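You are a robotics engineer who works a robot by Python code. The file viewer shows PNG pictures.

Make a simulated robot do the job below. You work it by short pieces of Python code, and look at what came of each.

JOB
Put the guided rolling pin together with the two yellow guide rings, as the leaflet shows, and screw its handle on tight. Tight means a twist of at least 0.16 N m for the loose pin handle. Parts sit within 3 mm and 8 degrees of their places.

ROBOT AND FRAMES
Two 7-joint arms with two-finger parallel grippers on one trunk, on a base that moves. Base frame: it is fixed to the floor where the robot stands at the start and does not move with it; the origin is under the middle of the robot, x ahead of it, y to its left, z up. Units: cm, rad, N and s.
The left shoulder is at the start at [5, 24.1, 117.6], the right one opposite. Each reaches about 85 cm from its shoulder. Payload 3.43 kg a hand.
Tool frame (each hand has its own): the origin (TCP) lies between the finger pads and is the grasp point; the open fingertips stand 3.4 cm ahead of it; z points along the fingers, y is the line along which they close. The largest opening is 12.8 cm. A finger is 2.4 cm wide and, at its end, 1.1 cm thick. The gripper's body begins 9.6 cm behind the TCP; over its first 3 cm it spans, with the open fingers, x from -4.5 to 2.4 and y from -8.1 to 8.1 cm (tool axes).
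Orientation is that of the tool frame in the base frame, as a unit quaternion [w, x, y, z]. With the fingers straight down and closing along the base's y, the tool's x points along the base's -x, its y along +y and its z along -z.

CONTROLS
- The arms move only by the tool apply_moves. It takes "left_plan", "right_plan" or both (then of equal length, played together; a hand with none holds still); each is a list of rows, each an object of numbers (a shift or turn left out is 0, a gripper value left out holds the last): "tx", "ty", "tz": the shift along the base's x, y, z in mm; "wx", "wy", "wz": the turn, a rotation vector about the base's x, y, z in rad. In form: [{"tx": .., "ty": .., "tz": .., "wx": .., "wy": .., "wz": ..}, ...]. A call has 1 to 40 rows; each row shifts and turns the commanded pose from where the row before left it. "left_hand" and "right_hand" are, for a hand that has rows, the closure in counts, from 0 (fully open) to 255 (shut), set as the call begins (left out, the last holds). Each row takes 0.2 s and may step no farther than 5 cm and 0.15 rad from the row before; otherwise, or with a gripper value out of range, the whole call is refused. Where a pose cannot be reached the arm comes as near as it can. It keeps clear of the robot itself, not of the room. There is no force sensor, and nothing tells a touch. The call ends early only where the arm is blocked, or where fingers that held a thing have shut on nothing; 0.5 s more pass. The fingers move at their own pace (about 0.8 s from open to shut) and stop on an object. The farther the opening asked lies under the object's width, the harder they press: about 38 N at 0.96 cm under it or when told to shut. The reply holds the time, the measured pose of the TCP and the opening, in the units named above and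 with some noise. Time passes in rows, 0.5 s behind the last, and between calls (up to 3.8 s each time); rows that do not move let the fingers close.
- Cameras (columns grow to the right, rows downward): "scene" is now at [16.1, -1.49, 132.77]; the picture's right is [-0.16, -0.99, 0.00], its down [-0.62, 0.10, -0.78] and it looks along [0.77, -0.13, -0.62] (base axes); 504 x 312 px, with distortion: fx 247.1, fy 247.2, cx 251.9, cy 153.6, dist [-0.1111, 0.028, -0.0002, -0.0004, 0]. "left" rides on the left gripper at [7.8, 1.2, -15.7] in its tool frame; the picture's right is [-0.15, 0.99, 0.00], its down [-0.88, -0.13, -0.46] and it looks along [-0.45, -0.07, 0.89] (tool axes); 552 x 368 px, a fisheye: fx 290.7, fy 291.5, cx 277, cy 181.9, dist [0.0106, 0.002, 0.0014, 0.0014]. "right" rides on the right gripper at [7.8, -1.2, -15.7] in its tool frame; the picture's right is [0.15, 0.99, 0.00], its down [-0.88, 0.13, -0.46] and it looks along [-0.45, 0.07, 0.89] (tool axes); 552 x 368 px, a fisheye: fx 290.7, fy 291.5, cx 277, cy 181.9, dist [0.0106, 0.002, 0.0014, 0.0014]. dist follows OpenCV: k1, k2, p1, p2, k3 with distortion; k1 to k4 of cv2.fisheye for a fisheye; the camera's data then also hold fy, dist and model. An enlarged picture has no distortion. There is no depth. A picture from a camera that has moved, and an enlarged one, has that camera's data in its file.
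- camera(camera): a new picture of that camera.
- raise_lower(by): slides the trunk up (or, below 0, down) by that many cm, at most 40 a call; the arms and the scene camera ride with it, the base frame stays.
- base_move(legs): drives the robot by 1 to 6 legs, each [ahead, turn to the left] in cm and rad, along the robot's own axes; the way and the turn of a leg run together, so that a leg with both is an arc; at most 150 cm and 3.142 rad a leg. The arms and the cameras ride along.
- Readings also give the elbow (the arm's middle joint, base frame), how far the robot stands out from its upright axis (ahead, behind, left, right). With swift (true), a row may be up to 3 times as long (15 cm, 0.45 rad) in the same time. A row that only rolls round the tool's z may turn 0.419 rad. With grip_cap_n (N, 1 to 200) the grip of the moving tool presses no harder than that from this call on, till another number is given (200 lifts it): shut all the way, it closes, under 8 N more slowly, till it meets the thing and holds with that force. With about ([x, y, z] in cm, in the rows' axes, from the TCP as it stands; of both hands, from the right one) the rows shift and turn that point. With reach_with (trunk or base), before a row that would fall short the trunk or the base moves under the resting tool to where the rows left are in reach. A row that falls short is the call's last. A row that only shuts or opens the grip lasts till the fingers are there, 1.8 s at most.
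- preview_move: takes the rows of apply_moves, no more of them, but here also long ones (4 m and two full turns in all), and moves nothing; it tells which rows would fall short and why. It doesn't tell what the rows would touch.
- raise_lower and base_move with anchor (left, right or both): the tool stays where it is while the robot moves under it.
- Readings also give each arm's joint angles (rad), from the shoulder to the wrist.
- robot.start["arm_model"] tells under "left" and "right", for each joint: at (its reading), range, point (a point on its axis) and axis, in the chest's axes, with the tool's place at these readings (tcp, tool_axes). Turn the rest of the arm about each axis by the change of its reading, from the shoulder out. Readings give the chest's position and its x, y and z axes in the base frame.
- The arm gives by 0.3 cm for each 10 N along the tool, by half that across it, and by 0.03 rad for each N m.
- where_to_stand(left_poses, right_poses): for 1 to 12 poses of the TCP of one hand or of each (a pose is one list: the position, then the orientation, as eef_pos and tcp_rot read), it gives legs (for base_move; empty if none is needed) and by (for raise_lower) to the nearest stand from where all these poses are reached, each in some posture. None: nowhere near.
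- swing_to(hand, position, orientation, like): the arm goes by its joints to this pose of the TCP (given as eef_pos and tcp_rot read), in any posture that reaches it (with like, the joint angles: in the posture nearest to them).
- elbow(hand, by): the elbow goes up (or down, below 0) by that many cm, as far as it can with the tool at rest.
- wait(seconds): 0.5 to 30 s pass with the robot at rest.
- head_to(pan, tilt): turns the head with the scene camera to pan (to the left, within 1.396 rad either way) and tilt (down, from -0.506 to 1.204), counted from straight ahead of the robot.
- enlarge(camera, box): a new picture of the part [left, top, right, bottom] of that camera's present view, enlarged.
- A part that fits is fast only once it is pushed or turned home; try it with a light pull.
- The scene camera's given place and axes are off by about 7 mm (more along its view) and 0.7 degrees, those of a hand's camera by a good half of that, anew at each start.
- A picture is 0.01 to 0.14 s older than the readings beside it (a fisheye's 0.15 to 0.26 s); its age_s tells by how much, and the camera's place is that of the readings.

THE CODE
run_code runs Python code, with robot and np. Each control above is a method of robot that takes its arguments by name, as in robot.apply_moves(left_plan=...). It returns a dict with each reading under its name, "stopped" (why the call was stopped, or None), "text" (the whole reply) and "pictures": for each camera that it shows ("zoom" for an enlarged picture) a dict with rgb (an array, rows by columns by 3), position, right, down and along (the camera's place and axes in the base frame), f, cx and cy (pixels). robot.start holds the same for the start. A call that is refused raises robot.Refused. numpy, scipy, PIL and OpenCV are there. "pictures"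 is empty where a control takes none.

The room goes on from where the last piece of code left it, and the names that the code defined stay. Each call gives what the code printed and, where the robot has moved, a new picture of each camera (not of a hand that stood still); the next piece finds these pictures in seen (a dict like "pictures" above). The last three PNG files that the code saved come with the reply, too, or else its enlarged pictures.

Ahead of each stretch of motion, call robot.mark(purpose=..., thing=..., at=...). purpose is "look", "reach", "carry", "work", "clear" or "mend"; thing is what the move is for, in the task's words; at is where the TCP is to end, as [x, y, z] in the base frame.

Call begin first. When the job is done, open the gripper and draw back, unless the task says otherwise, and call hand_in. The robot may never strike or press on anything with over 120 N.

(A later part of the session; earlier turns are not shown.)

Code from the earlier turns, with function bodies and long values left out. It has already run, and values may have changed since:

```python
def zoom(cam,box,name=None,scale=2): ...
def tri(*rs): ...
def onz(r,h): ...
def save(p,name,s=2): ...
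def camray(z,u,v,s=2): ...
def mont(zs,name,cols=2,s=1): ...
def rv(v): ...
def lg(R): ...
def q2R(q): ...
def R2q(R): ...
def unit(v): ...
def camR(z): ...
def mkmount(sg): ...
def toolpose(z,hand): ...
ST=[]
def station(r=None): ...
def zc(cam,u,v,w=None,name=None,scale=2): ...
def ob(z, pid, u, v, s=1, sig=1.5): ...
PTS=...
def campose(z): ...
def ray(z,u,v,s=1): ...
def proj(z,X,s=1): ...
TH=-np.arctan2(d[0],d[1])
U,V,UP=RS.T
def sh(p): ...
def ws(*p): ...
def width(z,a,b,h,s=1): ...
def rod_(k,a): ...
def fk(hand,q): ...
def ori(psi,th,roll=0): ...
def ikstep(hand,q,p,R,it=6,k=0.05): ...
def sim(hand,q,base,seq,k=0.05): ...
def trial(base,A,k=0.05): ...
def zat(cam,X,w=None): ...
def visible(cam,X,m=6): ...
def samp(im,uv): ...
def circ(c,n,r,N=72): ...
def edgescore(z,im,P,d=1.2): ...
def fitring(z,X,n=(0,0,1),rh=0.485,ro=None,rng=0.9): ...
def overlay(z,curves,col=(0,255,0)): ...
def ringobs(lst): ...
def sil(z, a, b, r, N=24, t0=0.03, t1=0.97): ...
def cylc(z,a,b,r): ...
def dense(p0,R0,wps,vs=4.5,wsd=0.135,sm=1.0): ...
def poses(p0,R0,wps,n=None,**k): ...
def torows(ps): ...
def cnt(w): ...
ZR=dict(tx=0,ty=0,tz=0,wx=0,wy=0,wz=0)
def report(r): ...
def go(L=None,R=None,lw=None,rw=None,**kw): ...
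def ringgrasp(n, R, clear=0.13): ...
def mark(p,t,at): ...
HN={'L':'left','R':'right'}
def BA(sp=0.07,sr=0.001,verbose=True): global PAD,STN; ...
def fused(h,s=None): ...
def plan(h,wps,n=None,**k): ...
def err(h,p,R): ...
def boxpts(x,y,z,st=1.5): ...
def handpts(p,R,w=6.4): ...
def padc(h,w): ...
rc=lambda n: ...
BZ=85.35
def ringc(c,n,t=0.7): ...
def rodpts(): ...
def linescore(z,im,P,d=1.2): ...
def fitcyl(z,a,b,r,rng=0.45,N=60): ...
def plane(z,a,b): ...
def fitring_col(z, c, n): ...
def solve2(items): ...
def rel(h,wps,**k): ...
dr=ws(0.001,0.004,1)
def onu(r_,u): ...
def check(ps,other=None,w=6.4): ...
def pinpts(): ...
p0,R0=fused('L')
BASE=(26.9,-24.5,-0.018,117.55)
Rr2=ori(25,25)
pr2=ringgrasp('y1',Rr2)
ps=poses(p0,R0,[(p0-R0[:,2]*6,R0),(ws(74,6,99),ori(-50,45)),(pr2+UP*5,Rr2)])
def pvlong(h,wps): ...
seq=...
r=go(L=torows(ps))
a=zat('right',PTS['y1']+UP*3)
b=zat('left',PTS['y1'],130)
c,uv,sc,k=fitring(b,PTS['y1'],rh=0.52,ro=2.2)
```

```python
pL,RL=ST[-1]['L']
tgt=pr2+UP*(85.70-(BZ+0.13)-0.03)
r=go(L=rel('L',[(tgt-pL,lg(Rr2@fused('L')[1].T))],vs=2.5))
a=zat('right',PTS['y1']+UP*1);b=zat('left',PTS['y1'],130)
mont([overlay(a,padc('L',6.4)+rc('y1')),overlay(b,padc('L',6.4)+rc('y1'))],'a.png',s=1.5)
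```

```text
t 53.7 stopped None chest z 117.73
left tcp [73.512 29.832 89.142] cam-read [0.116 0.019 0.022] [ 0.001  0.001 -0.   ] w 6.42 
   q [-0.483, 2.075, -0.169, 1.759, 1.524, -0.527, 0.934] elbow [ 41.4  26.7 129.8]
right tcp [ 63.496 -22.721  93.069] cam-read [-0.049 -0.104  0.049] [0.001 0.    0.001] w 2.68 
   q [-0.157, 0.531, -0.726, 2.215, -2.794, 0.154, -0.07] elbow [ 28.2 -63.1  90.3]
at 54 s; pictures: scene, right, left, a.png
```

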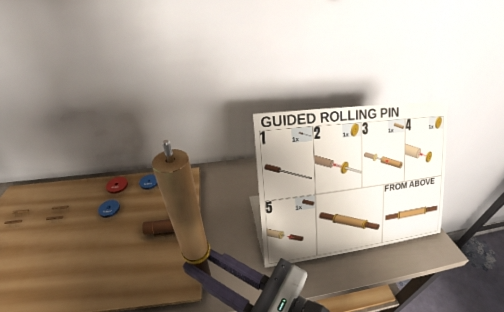

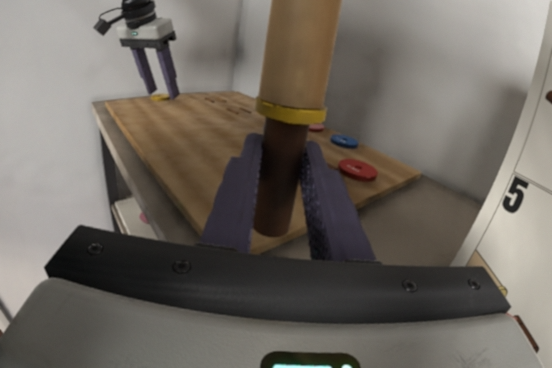

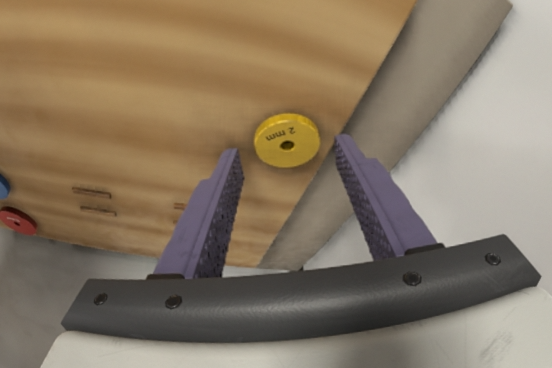

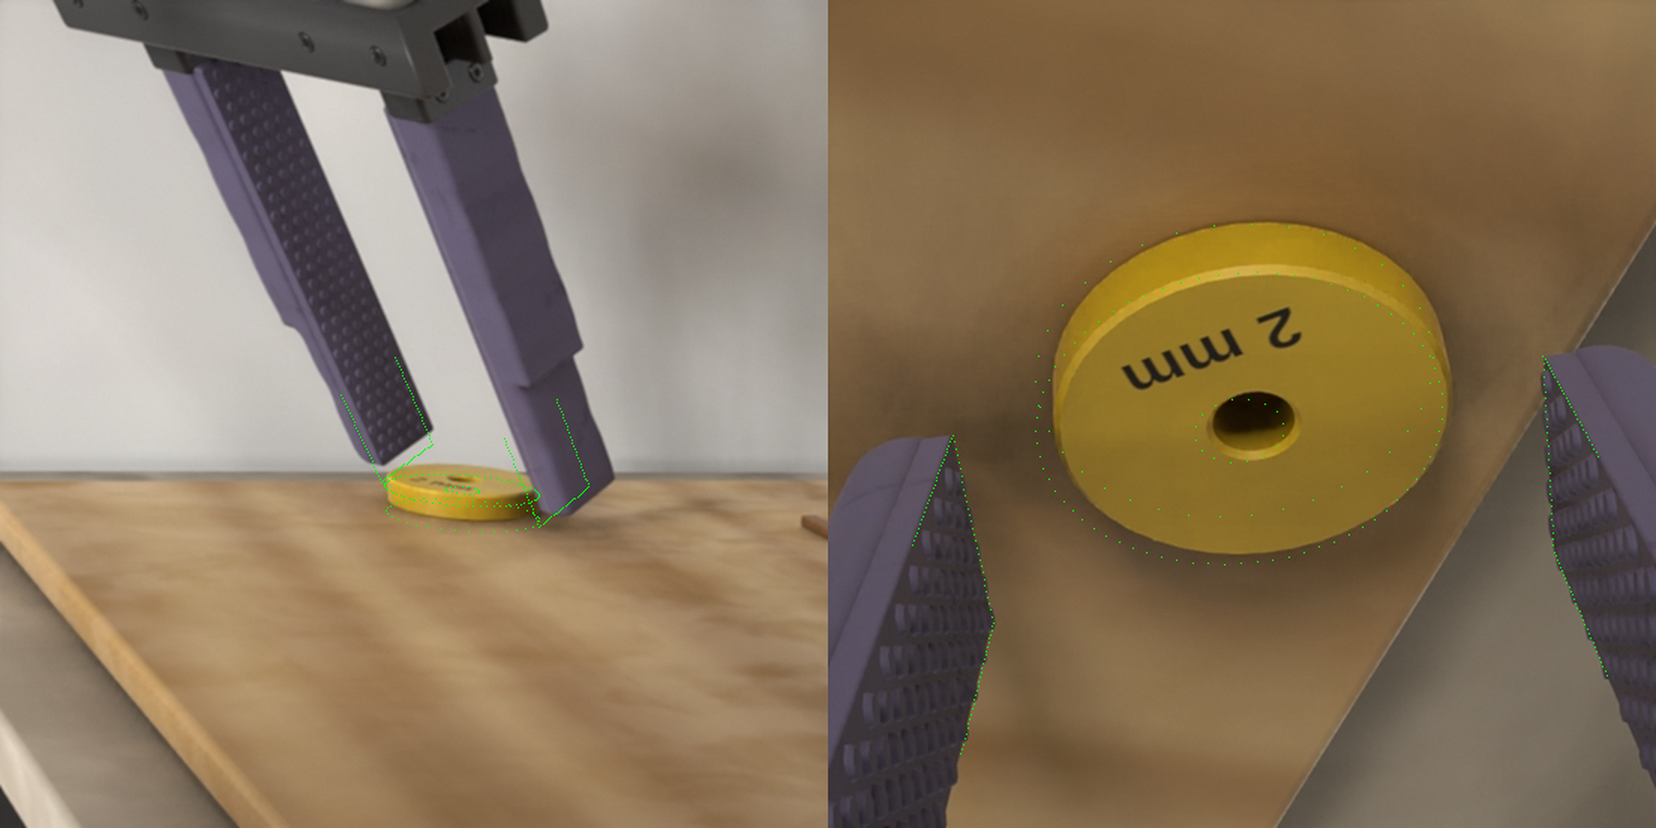

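```python
hd=unit([Rr2[0,2],Rr2[1,2],0])
r=go(L=rel('L',[(-UP*0.22-hd*0.12,None)],vs=0.5,sm=0))
r=go(L=[ZR],lw=0)
pL,RL=ST[-1]['L']
b=zat('left',PTS['y1'],110)
c,uv,sc,k=fitring(b,PTS['y1'],rh=0.52,ro=2.2); print(c-PTS['y1'],sc,k)
pc=campose(b)[0]; c=pc+(c-pc)*1.006/(1+k)
cT=RL.T@(c-pL); nT=RL.T@UP; print(cT,nT)
a=zat('right',PTS['y1']+UP*1)
mont([overlay(a,ringc(c,UP)+padc('L',4.25)),overlay(b,ringc(c,UP))],'a.png',s=1.5)
```

```text
t 54.1 stopped None chest z 117.73
left tcp [73.385 29.55  88.975] cam-read [-0.068 -0.039 -0.125] [0.    0.002 0.   ] w 6.42 
   q [-0.487, 2.073, -0.171, 1.765, 1.511, -0.522, 0.946] elbow [ 41.   26.9 129.6]
right tcp [ 63.5   -22.733  93.069] cam-read [-0.048 -0.106  0.059] [-0. -0. -0.] w 2.68 
   q [-0.155, 0.531, -0.726, 2.213, -2.794, 0.154, -0.07] elbow [ 28.2 -63.1  90.3]
t 55.5 stopped None chest z 117.56
left tcp [73.349 29.585 89.064] cam-read [ 0.054 -0.118  0.144] [ 0.002 -0.    -0.001] w 4.19 
   q [-0.485, 2.091, -0.185, 1.766, 1.524, -0.506, 0.946] elbow [ 41.2  26.4 130.1]
right tcp [ 63.502 -22.741  93.081] cam-read [-0.047 -0.115  0.061] [-0.001 -0.002  0.002] w 2.68 
   q [-0.155, 0.531, -0.724, 2.217, -2.794, 0.157, -0.07] elbow [ 28.5 -63.5  90.2]
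[ 0.221 -0.035  0.   ] 12.246742921310169 -0.02169061471122463
[ 0.259 -0.033  3.644] [-0.423  0.005 -0.906]
at 56 s; pictures: scene, right, left, a.png
```

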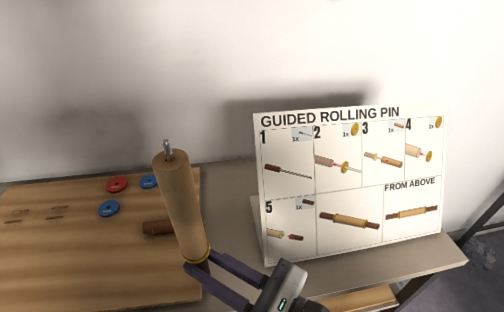

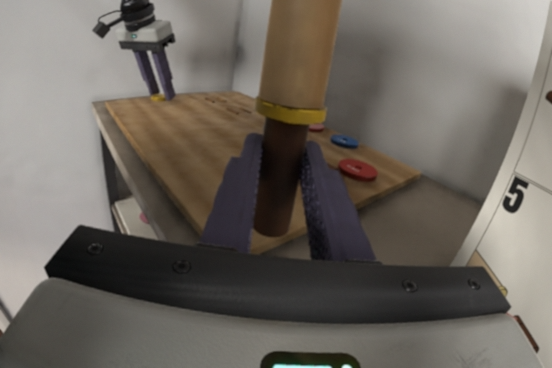

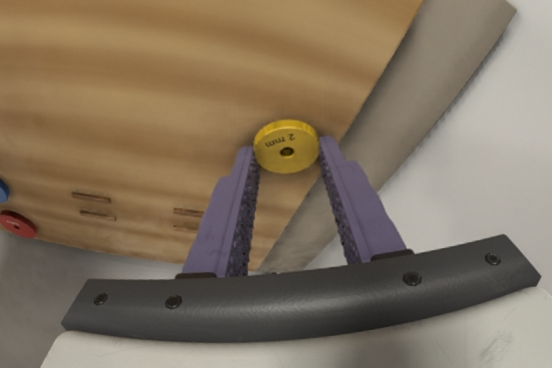

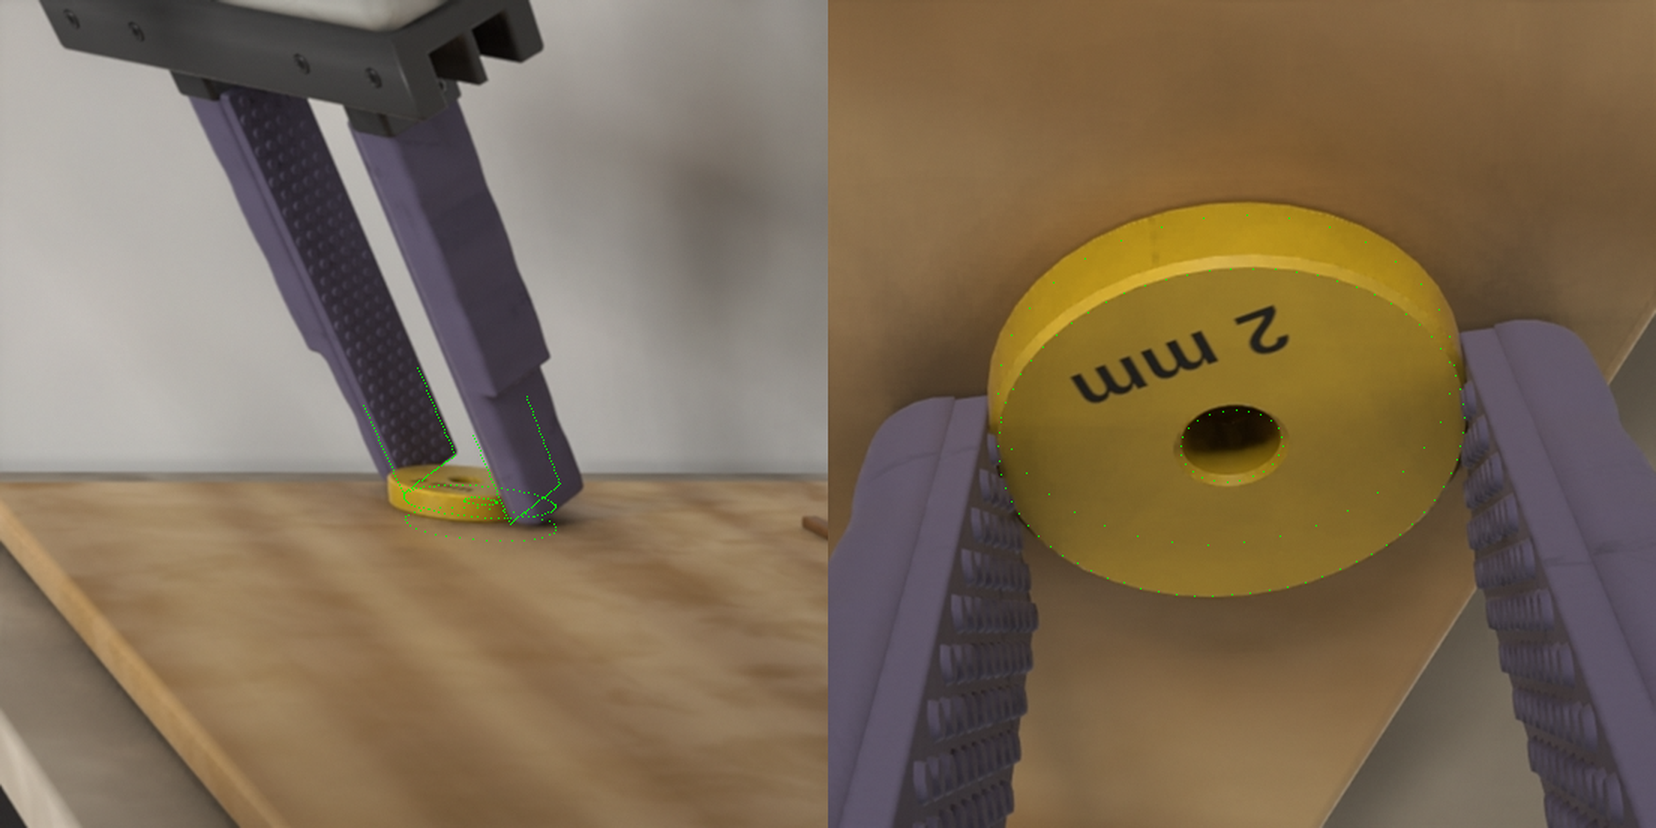

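```python
pcT=RL.T@(pc-pL); cT=pcT+(cT-pcT)*(2.92-pcT[2])/(cT[2]-pcT[2]); print(cT)
tipW=ws(64.85,-20.99,117.5)
Rt=ori(-78,25); pt=tipW+UP*(0.7+2.0)-Rt@cT
p0,R0=fused('L')
ps=poses(p0,R0,[(p0+UP*2,R0,0.5),(pt+V*8+U*1+UP*0.5,ori(-65,25)),(pt,Rt,0.7)])
check(ps,np.r_[handpts(*fused('R'),2.7),pinpts()],4.3)
print([round(float(np.linalg.norm(pinpts()-(p+R@cT),axis=1).min()),1) for p,R in ps]);print([round(float((p+R@cT)[2]),1) for p,R in ps])
pv=robot.preview_move(left_plan=torows(ps)+[dict(tz=-50)])['text'];print(pv)
if pv.startswith('every'):
    mark('carry','second yellow guide ring',pt)
    r=go(L=torows(ps)); err('L',pt,Rt)
    pL,RL=ST[-1]['L']; c=pL+RL@cT; n=RL@nT
    a=zat('left',c-UP*2.5,140); d=zat('scene',tipW+UP*0.3,140)
    items=[];vis=[]
    for z in (a,d):
        A,B,rr=fitcyl(z,tipW-UP*2.7,tipW-UP*0.4,0.385); N_,p=plane(z,(A+B)/2,(A+B)/2+dr)
        cc=fitring_col(z,c,n); items.append((N_,(cc-n*0.7-p)@N_)); print(z['cam'],sh(N_),items[-1][1])
        vis.append(overlay(z,ringc(cc,n)+cylc(z,A,B,rr)))
    dl,_=solve2(items); print('shift',sh(dl),'ring n',sh(n))
    mont(vis,'a.png',s=1.5)
```

```text
[ 0.542 -0.013  2.92 ]
wall shelf 4.8 {'wall': 4.0, 'back': 23.4, 'board': 11.3, 'leaf': 19.7, 'other': 2.6} 18 rows
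[50.3, 50.3, 49.2, 46.2, 42.4, 38.7, 35.2, 31.6, 28.1, 24.6, 21.0, 17.5, 14.0, 10.6, 8.2, 6.3, 3.8, 2.8, 2.8]
[86.1, 86.7, 88.3, 90.9, 93.5, 96.2, 98.8, 101.4, 104.1, 106.7, 109.4, 112.0, 114.7, 117.3, 119.5, 120.5, 120.4, 120.2, 120.2]
every row is in reach
t 59.6 stopped None chest z 117.57
left tcp [ 64.71  -20.19  123.198] cam-read [-0.033 -0.03   0.078] [-0.003 -0.     0.001] w 4.19 
   q [-0.653, 2.524, 1.314, 1.763, 2.457, -1.307, -0.236] elbow [ 49.1  15.5 138.3]
right tcp [ 63.508 -22.73   93.068] cam-read [-0.039 -0.115  0.058] [ 0.002  0.001 -0.003] w 2.68 
   q [-0.155, 0.531, -0.726, 2.217, -2.794, 0.155, -0.07] elbow [ 28.5 -63.5  90.2]
err L [0.015 0.09  0.083] [-0.005  0.008  0.002]
  cyl left off [0.032 0.017] r 0.396 score 12.4
  ring left [ 0.009 -0.056  0.007] 0.251
left [-0.986 -0.168  0.002] 0.010557270945033703
  cyl scene off [-0.015 -0.018] r 0.386 score 10.8
  ring scene [-0.063 -0.052 -0.001] 0.146
scene [ 0.245 -0.969  0.004] -0.0870781594345299
shift [ 0.025 -0.084  0.   ] ring n [0.013 0.007 1.   ]
at 60 s; pictures: scene, right, left, a.png
```

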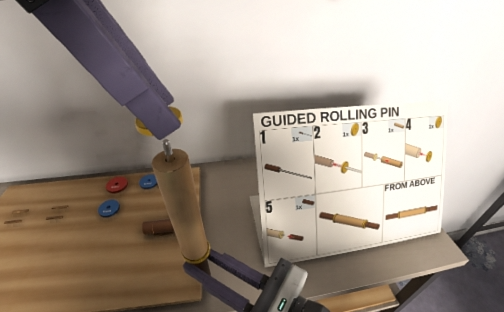

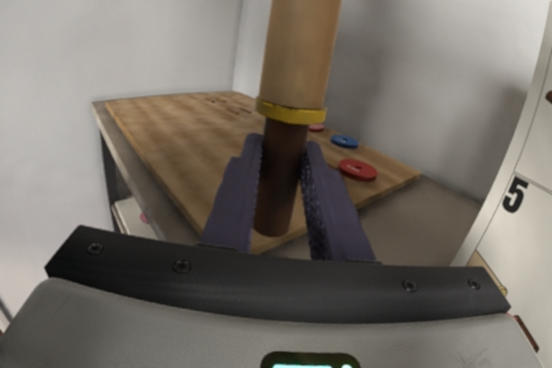

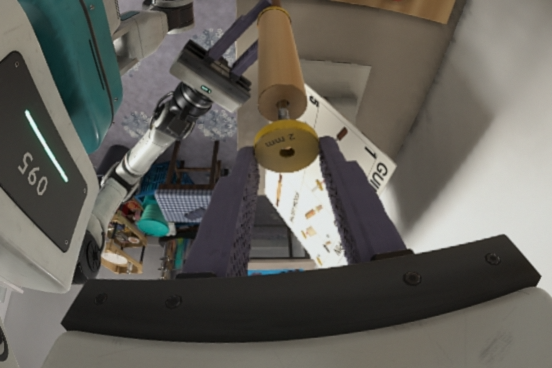

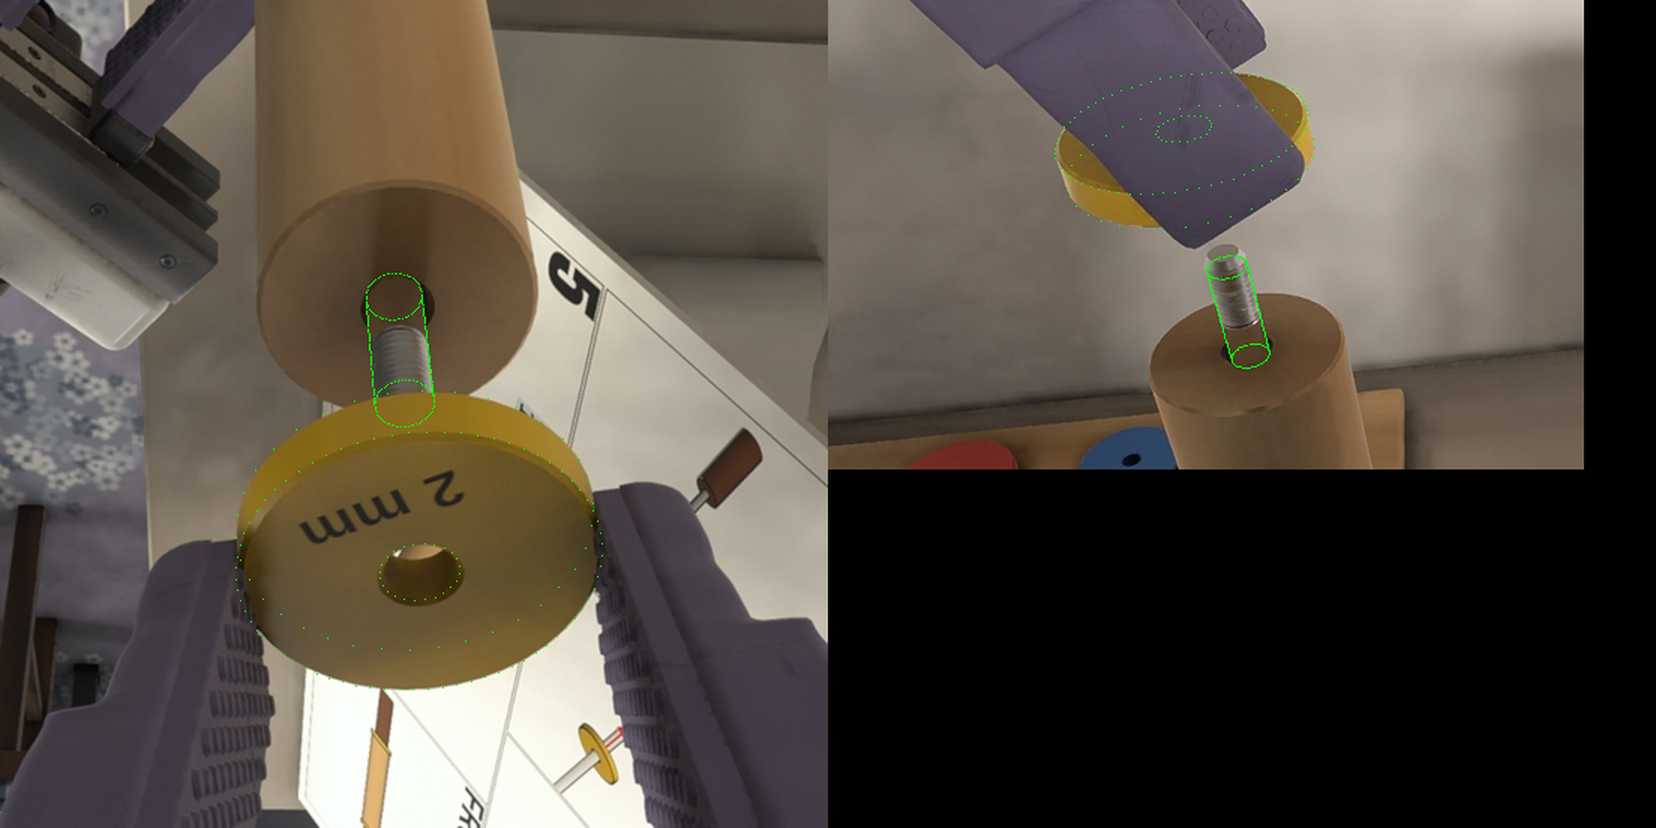

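```python
mark('carry','second yellow guide ring',fused('L')[0]-UP*4.7)
r=go(L=rel('L',[(dl-UP*1.2,None),(dl-UP*3.1,None,0.6)],vs=0.9,sm=0.5))
pL,RL=ST[-1]['L']; c=pL+RL@cT; n=RL@nT
a=zat('left',c-UP*1,130);d=zat('scene',c-UP*1,110)
mont([overlay(a,ringc(c,n)+[circ(c-n*(0.7+1.65),n,2.0)]),overlay(d,ringc(c,n)+[circ(c-n*(0.7+1.65),n,2.0)])],'a.png',s=1.5)
```

```text
t 61.0 stopped None chest z 117.57
left tcp [ 64.75  -20.378 120.024] cam-read [-0.063 -0.073  0.074] [-0.001  0.002 -0.002] w 4.19 
   q [-0.679, 2.506, 1.279, 1.845, 2.416, -1.229, -0.222] elbow [ 49.4  16.  137.4]
right tcp [ 63.511 -22.741  93.068] cam-read [-0.039 -0.106  0.058] [0.001 0.    0.001] w 2.68 
   q [-0.155, 0.531, -0.726, 2.217, -2.794, 0.155, -0.07] elbow [ 28.5 -63.5  90.2]
at 61 s; pictures: scene, left, a.png
```

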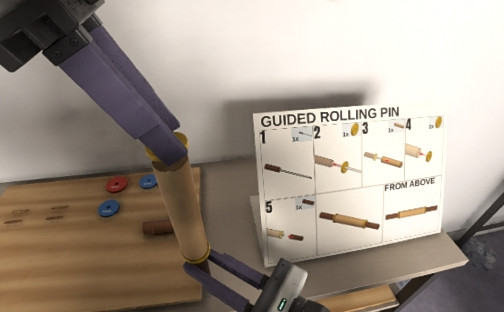

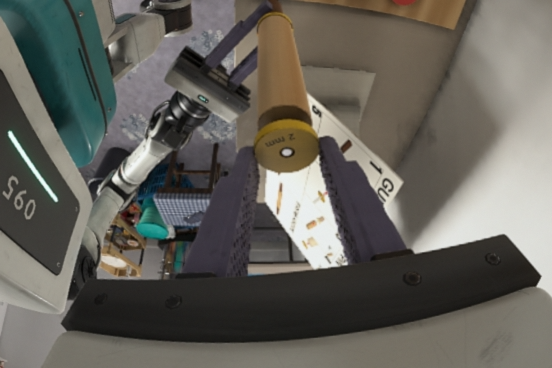

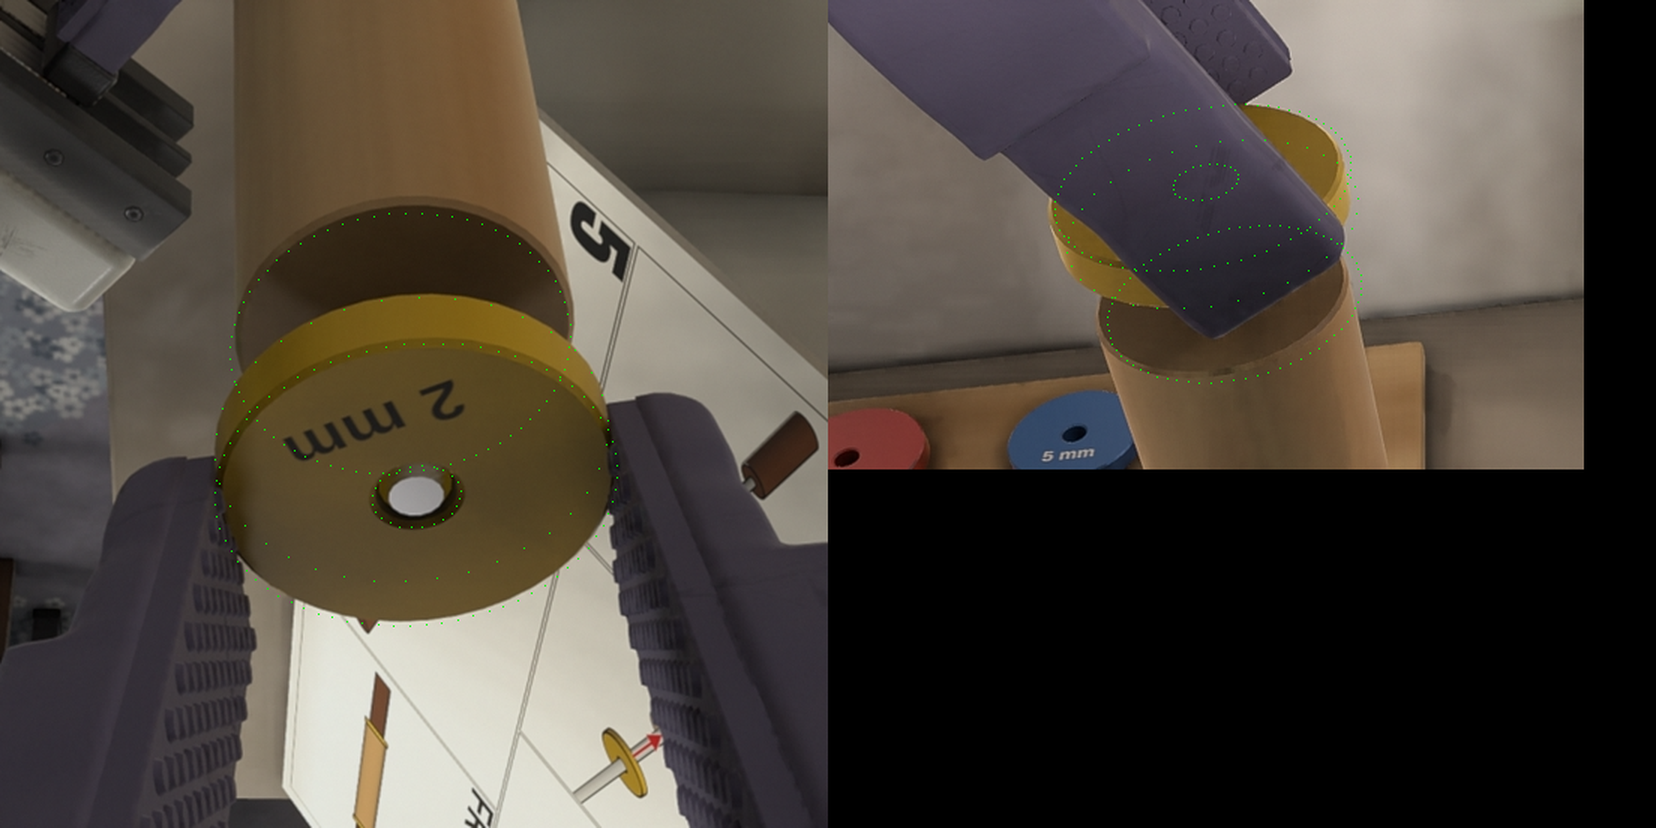

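```python
r=go(L=rel('L',[(-dr*1.75,None)],vs=0.9,sm=0.5))
mark('clear','second yellow guide ring',fused('L')[0])
r=go(L=[ZR],lw=5.4)
p0,R0=fused('L'); hd=unit([R0[0,2],R0[1,2],0])
Rh=ori(-90,0); hT=np.array([4.8,0,2.67]); ph=PTS['hole']-Rh@hT
ps=poses(p0,R0,[(p0+UP*1.5-hd*1.0,R0,0.6),(p0-hd*7+UP*1.5,R0),(ws(74.5,-10.5,104),ori(-90,10)),(ph+UP*5,Rh)])
check(ps,np.r_[handpts(*fused('R'),2.7),pinpts()],5.4);check(ps[5:]+[(ph,Rh)],np.r_[handpts(*fused('R'),2.7),pinpts()],5.4)
print(robot.preview_move(left_plan=torows(ps)+[dict(tz=-50)])['text'])
def axpose(a,roll):
    z=-unit(a); x=unit(V-z*(V@z)); return np.array([x,np.cross(z,x),z]).T@rv([0,0,roll])
aa=ws(-0.06,0.35,0.935); pa=ws(65,-21,93)+unit(aa)*30.5
q=sim('left',r['left_joint angles'],BASE,[(str(i),sh(p),R) for i,(p,R) in enumerate(ps)][::4]+[('g',sh(ph),Rh),('up',sh(ph+UP*4),Rh),('m',(68,-11,124),ori(-80,80)),('t',(64.3,-18.5,123),ori(-70,90)),('turn',(67,-19,121),ori(-140,90)),('back',(66,-9,125),ori(-100,55)),('ax',sh(pa),axpose(aa,0))])
```

```text
t 61.9 stopped None chest z 117.57
left tcp [ 64.896 -20.446 118.459] cam-read [-0.026 -0.121  0.149] [-0.001 -0.001 -0.001] w 4.19 
   q [-0.691, 2.494, 1.26, 1.887, 2.389, -1.183, -0.213] elbow [ 49.3  16.4 137. ]
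right tcp [ 63.454 -22.79   92.768] cam-read [ 0.025  0.008 -0.032] [-0.    -0.001  0.001] w 2.68 
   q [-0.157, 0.531, -0.726, 2.215, -2.794, 0.157, -0.068] elbow [ 28.5 -63.5  90.2]
t 62.7 stopped None chest z 117.57
left tcp [ 64.711 -20.395 118.265] cam-read [-0.076 -0.05   0.065] [-0.    -0.001  0.   ] w 5.44 
   q [-0.693, 2.492, 1.257, 1.895, 2.386, -1.176, -0.211] elbow [ 49.5  16.5 137.1]
right tcp [ 63.451 -22.743  93.205] cam-read [ 0.112 -0.096  0.075] [ 0.    -0.003 -0.004] w 2.68 
   q [-0.155, 0.529, -0.724, 2.217, -2.794, 0.155, -0.07] elbow [ 28.5 -63.5  90.2]
wall shelf 2.8 {'wall': 35.1, 'back': 14.1, 'board': 18.6, 'leaf': 14.6, 'other': 0.5} 11 rows
wall shelf 2.8 {'wall': 35.4, 'back': 14.1, 'board': 13.6, 'leaf': 14.2, 'other': 2.6} 7 rows
left hand would fall short: row 9, 10, 11, 12 (row 9: joint 1, 2 at its end (1 is at the shoulder); short by 2.0 cm and 0.035 rad; another posture of the arm reaches the last pose; with reach_with the robot looks for a place from which the rows are in reach)
0        [-0.71  2.49  1.28  1.89  2.37 -1.19 -0.2 ] err 0.00 max 0.00 elbow [ 50.  17. 137.] wrist [ 63. -10. 140.] maxv 17
4        [-0.73  2.31  1.24  1.92  2.33 -1.32 -0.36] err 0.00 max 0.00 elbow [ 48.  21. 134.] wrist [ 64.  -4. 138.] maxv 21
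8        [-1.01  2.55  1.05  1.67  2.11 -1.25 -0.66] err 0.00 max 0.00 elbow [ 56.  15. 131.] wrist [ 75.  -8. 126.] maxv 20
g        [-1.15  2.57  0.97  1.56  1.91 -1.11 -0.56] err 15.32 max 15.32 elbow [ 58.  15. 127.] wrist [ 78.  -5. 118.] maxv 15
up       [-1.15  2.57  1.04  1.56  1.93 -1.21 -0.57] err 12.11 max 13.58 elbow [ 58.  15. 128.] wrist [ 78.  -6. 120.] maxv 15
m        [-1.01  1.78  1.3   2.03  2.86 -0.79 -1.09] err 1.90 max 4.01 elbow [ 40.  29. 122.] wrist [ 64.  12. 128.] maxv 29
t        [-1.15  1.78  1.37  2.44  2.86 -0.15 -1.08] err 0.80 max 1.40 elbow [ 41.  29. 121.] wrist [ 56.   4. 123.] maxv 30
turn     [-1.15  2.57  1.6   1.18  2.86 -1.77 -1.49] err 25.16 max 25.16 elbow [ 57.  14. 129.] wrist [ 80.  -1. 140.] maxv 29
back     [-0.96  2.07  1.44  1.67  2.73 -1.42 -0.98] err 0.00 max 20.44 elbow [ 46.  26. 127.] wrist [ 69.  10. 139.] maxv 26
ax       [-0.65  2.27  1.32  1.88  2.4  -1.5  -0.53] err 0.00 max 0.00 elbow [ 46.  22. 134.] wrist [ 62.  -2. 144.] maxv 25
at 63 s; pictures: scene, right, left
```

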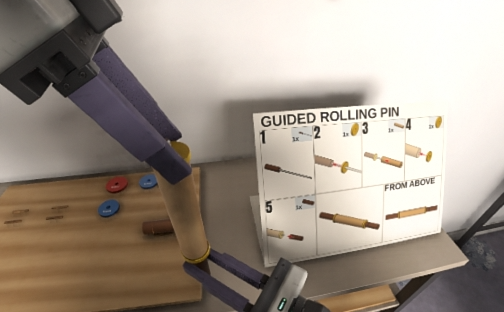

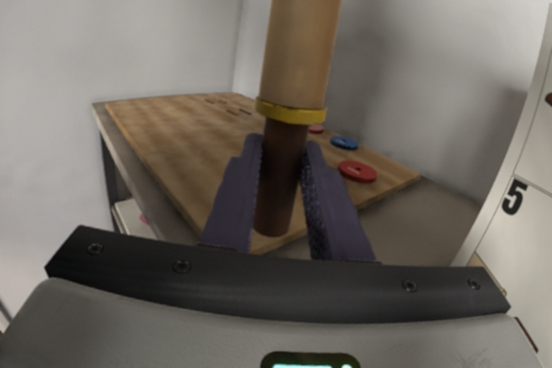

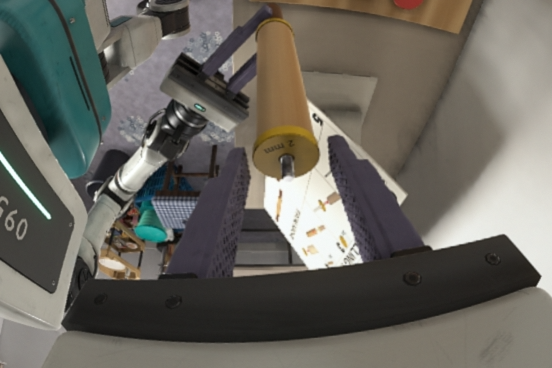

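```python
def simq(hand,q,ps,k=0.05,base=None):
    base=base or BASE
    cp=ws(base[0],base[1],base[3]);cR=rv([0,0,TH+base[2]]); q=np.array(q,float);Q=[];E=[];EL=[]
    for (pa_,Ra),(pb_,Rb_) in zip(ps[:-1],ps[1:]):
        w=lg(Rb_@Ra.T)
        for t in (0.5,1):
            q,e,P=ikstep(hand,q,cR.T@(pa_+(pb_-pa_)*t-cp),cR.T@rv(w*t)@Ra,it=3,k=k)
        Q.append(q);E.append(e);EL.append(sh(cp+cR@P[3]))
    return np.array(Q),np.array(E),np.array(EL)
q0=r['left_joint angles']; resl=[]
def mk(u,v,z,psi,th): return poses(p0,R0,[(p0+UP*1.5-hd*1.0,R0,0.6),(p0-hd*5+UP*1.5,R0),(ws(u,v,z),ori(psi,th)),(ph+UP*5,Rh)])
import itertools,time
t0=time.time()
for u,v,z,psi,th in itertools.product([64,70],[-2,3,8,13],[98,106],[-80],[25,40,55]):
    ps=mk(u,v,z,psi,th); Q,E,EL=simq('left',q0,ps)
    resl.append((len(ps)-1,u,v,z,psi,th,round(E.max(),2),round(np.abs(np.diff(Q,axis=0)).max(),2),Q[-1].round(2)))
print(time.time()-t0)
for x in sorted(resl,key=lambda x:x[0]):
    if x[6]<1: print(x)
```

```text
2.397669553756714
at 63 s; pictures: none, as the robot has not moved
```

```python
ps=mk(64,8,106,-80,40); Q,E,EL=simq('left',q0,ps); print(np.c_[Q,E,EL].round(2))
resl=[]
for u,v,z,psi,th in itertools.product([58,64,70],[-6,0,6,12],[98,104,110],[-80,-50,-20],[25,45,65]):
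    ps=mk(u,v,z,psi,th); Q,E,EL=simq('left',q0,ps)
    resl.append((len(ps)-1,u,v,z,psi,th,round(E.max(),2),round(np.abs(np.diff(Q,axis=0)).max(),2),Q[-1].round(2)))
for x in [x for x in sorted(resl,key=lambda x:x[0]) if x[6]<1][:30]: print(x)
```

```text
[[ -0.69   2.48   1.27   1.89   2.39  -1.2   -0.21   0.    49.4   16.74 136.97]
 [ -0.68   2.41   1.28   1.91   2.39  -1.25  -0.24   0.    48.38  18.44 136.24]
 [ -0.67   2.28   1.26   1.97   2.38  -1.28  -0.29   0.    46.66  21.57 134.08]
 [ -0.69   2.12   1.23   2.04   2.33  -1.29  -0.37   0.    44.6   24.79 130.79]
 [ -0.71   1.96   1.19   2.08   2.29  -1.31  -0.47   0.    42.18  27.35 127.19]
 [ -0.74   1.81   1.15   2.08   2.26  -1.34  -0.6    0.    39.52  29.11 123.67]
 [ -0.76   1.67   1.11   2.06   2.23  -1.38  -0.75   0.    36.91  30.1  120.52]
 [ -0.78   1.57   1.07   2.     2.22  -1.42  -0.9    0.    34.74  30.48 118.07]
 [ -0.8    1.58   1.02   1.97   2.19  -1.4   -0.97   0.    34.96  30.46 118.12]
 [ -0.83   1.72   0.97   1.98   2.15  -1.3   -0.93   0.    38.21  29.84 120.89]
 [ -0.88   1.92   0.93   1.97   2.11  -1.19  -0.85   0.    42.99  27.86 124.47]
 [ -0.93   2.14   0.92   1.92   2.08  -1.12  -0.76   0.    48.02  24.42 127.46]
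 [ -0.98   2.37   0.91   1.83   2.06  -1.08  -0.69   0.    52.73  19.72 129.41]
 [ -1.05   2.57   0.92   1.7    2.05  -1.1   -0.64   0.86  56.51  14.64 129.86]
 [ -1.15   2.57   0.99   1.59   1.98  -1.18  -0.59   8.31  57.61  14.54 127.56]
 [ -1.15   2.57   1.06   1.55   1.93  -1.23  -0.57  11.45  57.62  14.49 127.62]]
at 63 s; pictures: none, as the robot has not moved
```

```python
cp=ws(BASE[0],BASE[1],BASE[3]);cR=rv([0,0,TH+BASE[2]])
def fkw(hand,q):
    x,R,P,A=fk(hand,q); return cp+cR@x,cR@R,cp+P@cR.T
def ikw(hand,q,p,R,it=60,k=0.05): return ikstep(hand,np.array(q,float),cR.T@(p-cp),cR.T@R,it=it,k=k)[:2]
OT=np.r_[handpts(*fused('R'),2.7),pinpts()]
def swingtest(M1,M2):
    ps=poses(p0,R0,[(p0+UP*1.5-hd*1.0,R0,0.6),(p0-hd*5+UP*1.5,R0),M1]); Q,E,EL=simq('left',q0,ps); qa=Q[-1]
    qb,e=ikw('left',[1.4,0.6,-1.6,1.6,1.8,-1.3,-0.6],*M2)
    print('rows',len(ps)-1,'qa',qa.round(2),'qb',qb.round(2),round(e,3))
    sp=[fkw('left',qa+(qb-qa)*t) for t in np.linspace(0,1,11)]
    print(np.array([np.r_[sh(a),sh(P[3]),sh(P[5])] for a,R,P in sp]).round(0).T); check([(a,R) for a,R,P in sp],OT,5.4)
    return ps,qb
swingtest((ws(63.5,-12,118),R0),(ph+UP*6,Rh))
swingtest((ws(65,-3,113),ori(-80,28)),(ph+UP*6,Rh))
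swingtest((ws(66,2,110),ori(-80,30)),(ws(72,-1,101),ori(-85,15)));pass
```

```text
rows 5 qa [-0.66  2.22  1.25  1.99  2.36 -1.32 -0.3 ] qb [ 1.68  0.49 -1.69  1.53  1.67 -1.51 -0.52] 0.0
[[ 63.  67.  69.  70.  71.  72.  74.  75.  75.  76.  77.]
 [-12.  -3.   5.  11.  12.   9.   4.  -3.  -9. -13. -13.]
 [118. 119. 117. 114. 109. 104. 101.  98.  96.  95.  95.]
 [ 46.  40.  36.  35.  35.  38.  43.  48.  54.  58.  61.]
 [ 23.  26.  29.  30.  30.  30.  28.  25.  21.  17.  12.]
 [133. 131. 128. 122. 117. 112. 109. 109. 111. 115. 121.]
 [ 62.  62.  62.  61.  63.  66.  70.  75.  77.  78.  77.]
 [ -2.   7.  15.  22.  25.  24.  19.  12.   3.  -6. -13.]
 [139. 139. 137. 133. 127. 122. 118. 116. 116. 118. 119.]]
wall shelf 5.2 {'wall': 8.7, 'back': 13.7, 'board': 15.6, 'leaf': 14.7, 'other': 2.6} 10 rows
rows 7 qa [-0.72  1.93  1.15  2.02  2.26 -1.38 -0.58] qb [ 1.68  0.49 -1.69  1.53  1.67 -1.51 -0.52] 0.0
[[ 65.  67.  68.  68.  70.  71.  72.  73.  74.  75.  77.]
 [ -3.   4.   8.  10.   9.   5.  -1.  -7. -12. -14. -13.]
 [113. 112. 110. 106. 103. 100.  97.  96.  95.  95.  95.]
 [ 42.  38.  35.  35.  36.  40.  45.  50.  55.  59.  61.]
 [ 28.  29.  30.  30.  30.  28.  26.  23.  20.  16.  12.]
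 [126. 124. 120. 116. 111. 108. 107. 107. 110. 115. 121.]
 [ 63.  63.  62.  63.  65.  68.  72.  75.  77.  78.  77.]
 [  8.  15.  20.  24.  24.  21.  15.   8.   0.  -7. -13.]
 [134. 132. 129. 125. 120. 116. 114. 114. 115. 117. 119.]]
wall shelf 9.2 {'wall': 9.7, 'back': 14.1, 'board': 13.5, 'leaf': 14.7, 'other': 2.6} 10 rows
rows 9 qa [-0.75  1.79  1.09  1.97  2.21 -1.42 -0.75] qb [ 1.7   1.06 -1.53  1.85  1.83 -1.49 -0.67] 0.0
[[ 66.  66.  66.  66.  67.  68.  68.  69.  70.  71.  72.]
 [  2.   6.   8.   9.   9.   7.   5.   2.   0.  -1.  -1.]
 [110. 109. 108. 106. 105. 103. 102. 101. 101. 101. 101.]
 [ 39.  37.  35.  35.  35.  37.  39.  42.  45.  48.  50.]
 [ 29.  30.  30.  30.  30.  30.  29.  29.  28.  27.  25.]
 [123. 122. 120. 118. 116. 114. 113. 113. 114. 116. 120.]
 [ 64.  63.  62.  62.  63.  64.  66.  68.  70.  71.  71.]
 [ 14.  17.  19.  21.  22.  21.  19.  15.  12.   8.   5.]
 [130. 130. 128. 126. 124. 122. 121. 121. 121. 122. 124.]]
wall shelf 8.4 {'wall': 10.9, 'back': 19.4, 'board': 20.8, 'leaf': 29.3, 'other': 14.9} 10 rows
at 63 s; pictures: none, as the robot has not moved
```

```python
M2=(ph+UP*6+V*7,Rh)
ps,qb=swingtest((ws(65,-3,113),ori(-80,28)),M2)
check(ps,OT,5.4)
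pv=robot.preview_move(left_plan=torows(ps))['text'];print(pv)
mark('reach','loose pin handle',ph)
r=go(L=torows(ps))
try:
    r=robot.swing_to(hand='left',position=[float(x) for x in M2[0]],orientation=R2q(M2[1]),like=[float(x) for x in qb]); station(r); report(r); err('L',*M2)
except robot.Refused as e: print('refused',e)
a=zat('left',PTS['hole']-V*3,110);d=zat('scene',tipW-UP*1.5,100)
mont([overlay(a,cylc(a,PTS['hole'],PTS['hole']-V*8.5,1.38)),d],'a.png',s=1.5)
```

```text
rows 7 qa [-0.72  1.93  1.15  2.02  2.26 -1.38 -0.58] qb [ 1.68  0.67 -1.69  1.6   1.66 -1.52 -0.63] 0.0
[[ 65.  67.  67.  68.  69.  70.  71.  73.  74.  75.  77.]
 [ -3.   3.   8.  10.  10.   7.   3.  -2.  -6.  -7.  -6.]
 [113. 112. 110. 107. 103. 100.  98.  96.  95.  94.  95.]
 [ 42.  38.  36.  35.  36.  39.  43.  47.  52.  56.  58.]
 [ 28.  29.  30.  30.  30.  29.  28.  25.  23.  20.  17.]
 [126. 125. 121. 118. 114. 111. 109. 109. 111. 115. 120.]
 [ 63.  63.  62.  62.  64.  67.  70.  73.  76.  77.  77.]
 [  8.  14.  19.  23.  23.  22.  17.  12.   5.  -1.  -6.]
 [134. 133. 130. 126. 122. 118. 116. 115. 116. 117. 119.]]
wall shelf 9.2 {'wall': 10.0, 'back': 14.1, 'board': 15.0, 'leaf': 21.5, 'other': 8.7} 10 rows
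wall shelf 5.5 {'wall': 23.8, 'back': 27.0, 'board': 34.6, 'leaf': 17.2, 'other': 0.5} 7 rows
every row is in reach
t 64.6 stopped None chest z 117.56
left tcp [ 65.     -2.979 113.023] cam-read [-0.105  0.081 -0.047] [ 0.002  0.003 -0.002] w 5.44 
   q [-0.723, 1.93, 1.148, 2.019, 2.257, -1.381, -0.579] elbow [ 41.4  27.8 126.4]
right tcp [ 63.522 -22.755  93.057] cam-read [ 0.059 -0.163 -0.033] [-0.001 -0.    -0.001] w 2.68 
   q [-0.155, 0.531, -0.724, 2.217, -2.794, 0.157, -0.07] elbow [ 28.5 -63.5  90.2]
t 69.9 stopped None chest z 117.51
left tcp [77.311 -6.283 95.251] cam-read [-0.163 -0.085 -0.119] [-0.  0.  0.] w 5.44 
   q [1.642, 0.672, -1.63, 1.595, 1.627, -1.553, -0.632] elbow [ 57.9  16.7 119.3]
right tcp [ 63.519 -22.75   93.081] cam-read [ 0.068 -0.157 -0.039] [-0.001 -0.     0.002] w 2.68 
   q [-0.154, 0.532, -0.726, 2.218, -2.806, 0.159, -0.056] elbow [ 28.5 -63.3  90.2]
err L [-0.025 -0.002 -0.034] [-0.002 -0.002 -0.   ]
at 70 s; pictures: scene, right, left, a.png
```

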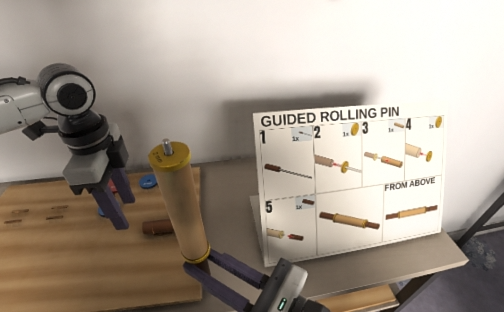

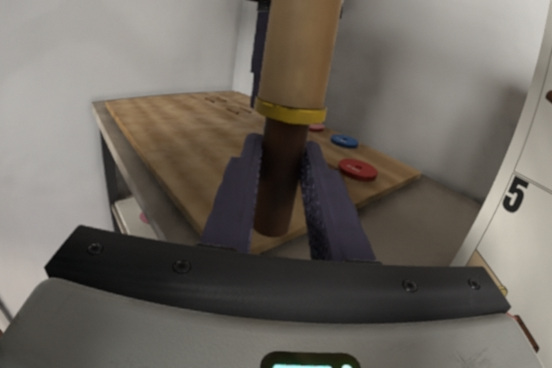

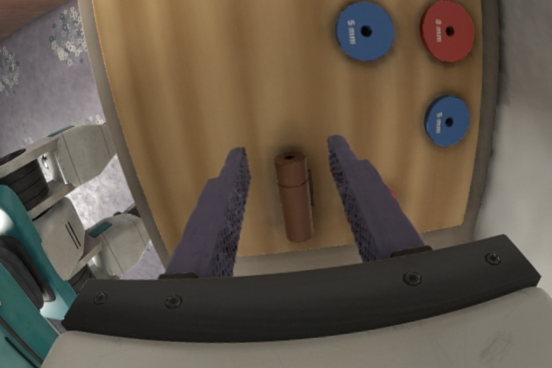

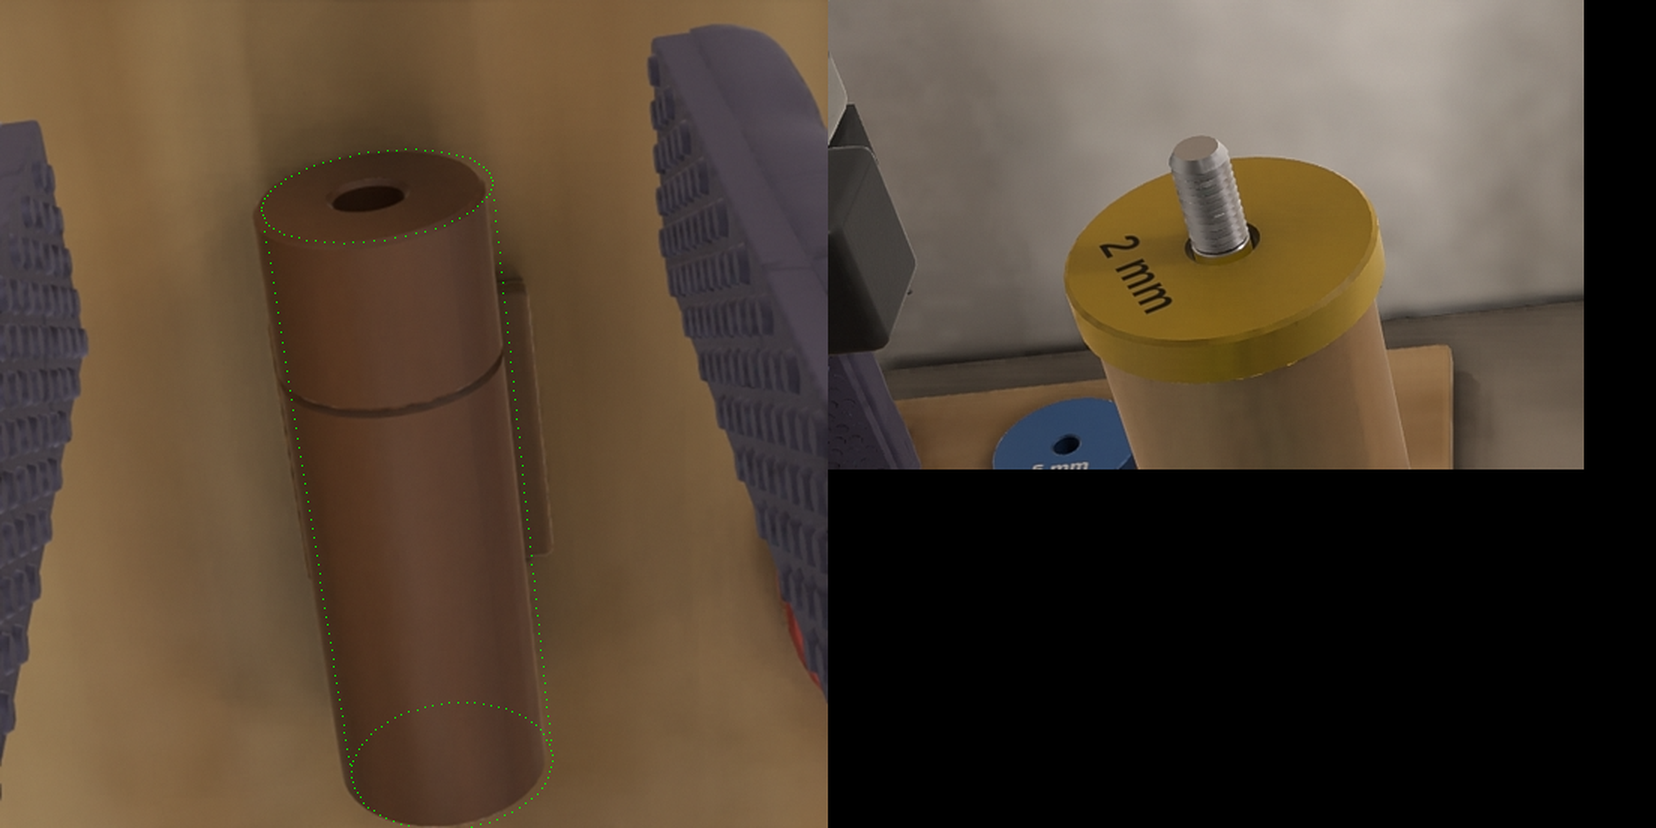

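```python
pL,RL=ST[-1]['L']
tg=ph-U*0.09+UP*0.03
r=go(L=rel('L',[(tg+UP*2.5+V*0.5-pL,lg(Rh@fused('L')[1].T)),(tg-pL,lg(Rh@fused('L')[1].T),0.7)],vs=3),lw=4.9)
pL,RL=ST[-1]['L']
a=zat('left',PTS['hole']-V*4,170);d=zat('scene',PTS['hole']-V*4)
mont([overlay(a,cylc(a,PTS['hole'],PTS['hole']-V*8.5,1.38)),overlay(d,cylc(d,PTS['hole'],PTS['hole']-V*8.5,1.38)+padc('L',4.9))],'a.png',s=1.5)
```

```text
t 71.6 stopped None chest z 117.52
left tcp [ 77.433 -13.162  89.449] cam-read [ 0.047  0.089 -0.051] [ 0. -0.  0.] w 4.96 
   q [1.531, 0.483, -1.655, 1.513, 1.541, -1.466, -0.52] elbow [ 60.8  11.7 116.1]
right tcp [ 63.521 -22.76   93.059] cam-read [ 0.057 -0.167 -0.031] [-0.001 -0.     0.002] w 2.68 
   q [-0.154, 0.532, -0.726, 2.218, -2.806, 0.157, -0.056] elbow [ 28.5 -63.3  90.2]
at 72 s; pictures: scene, right, left, a.png
```

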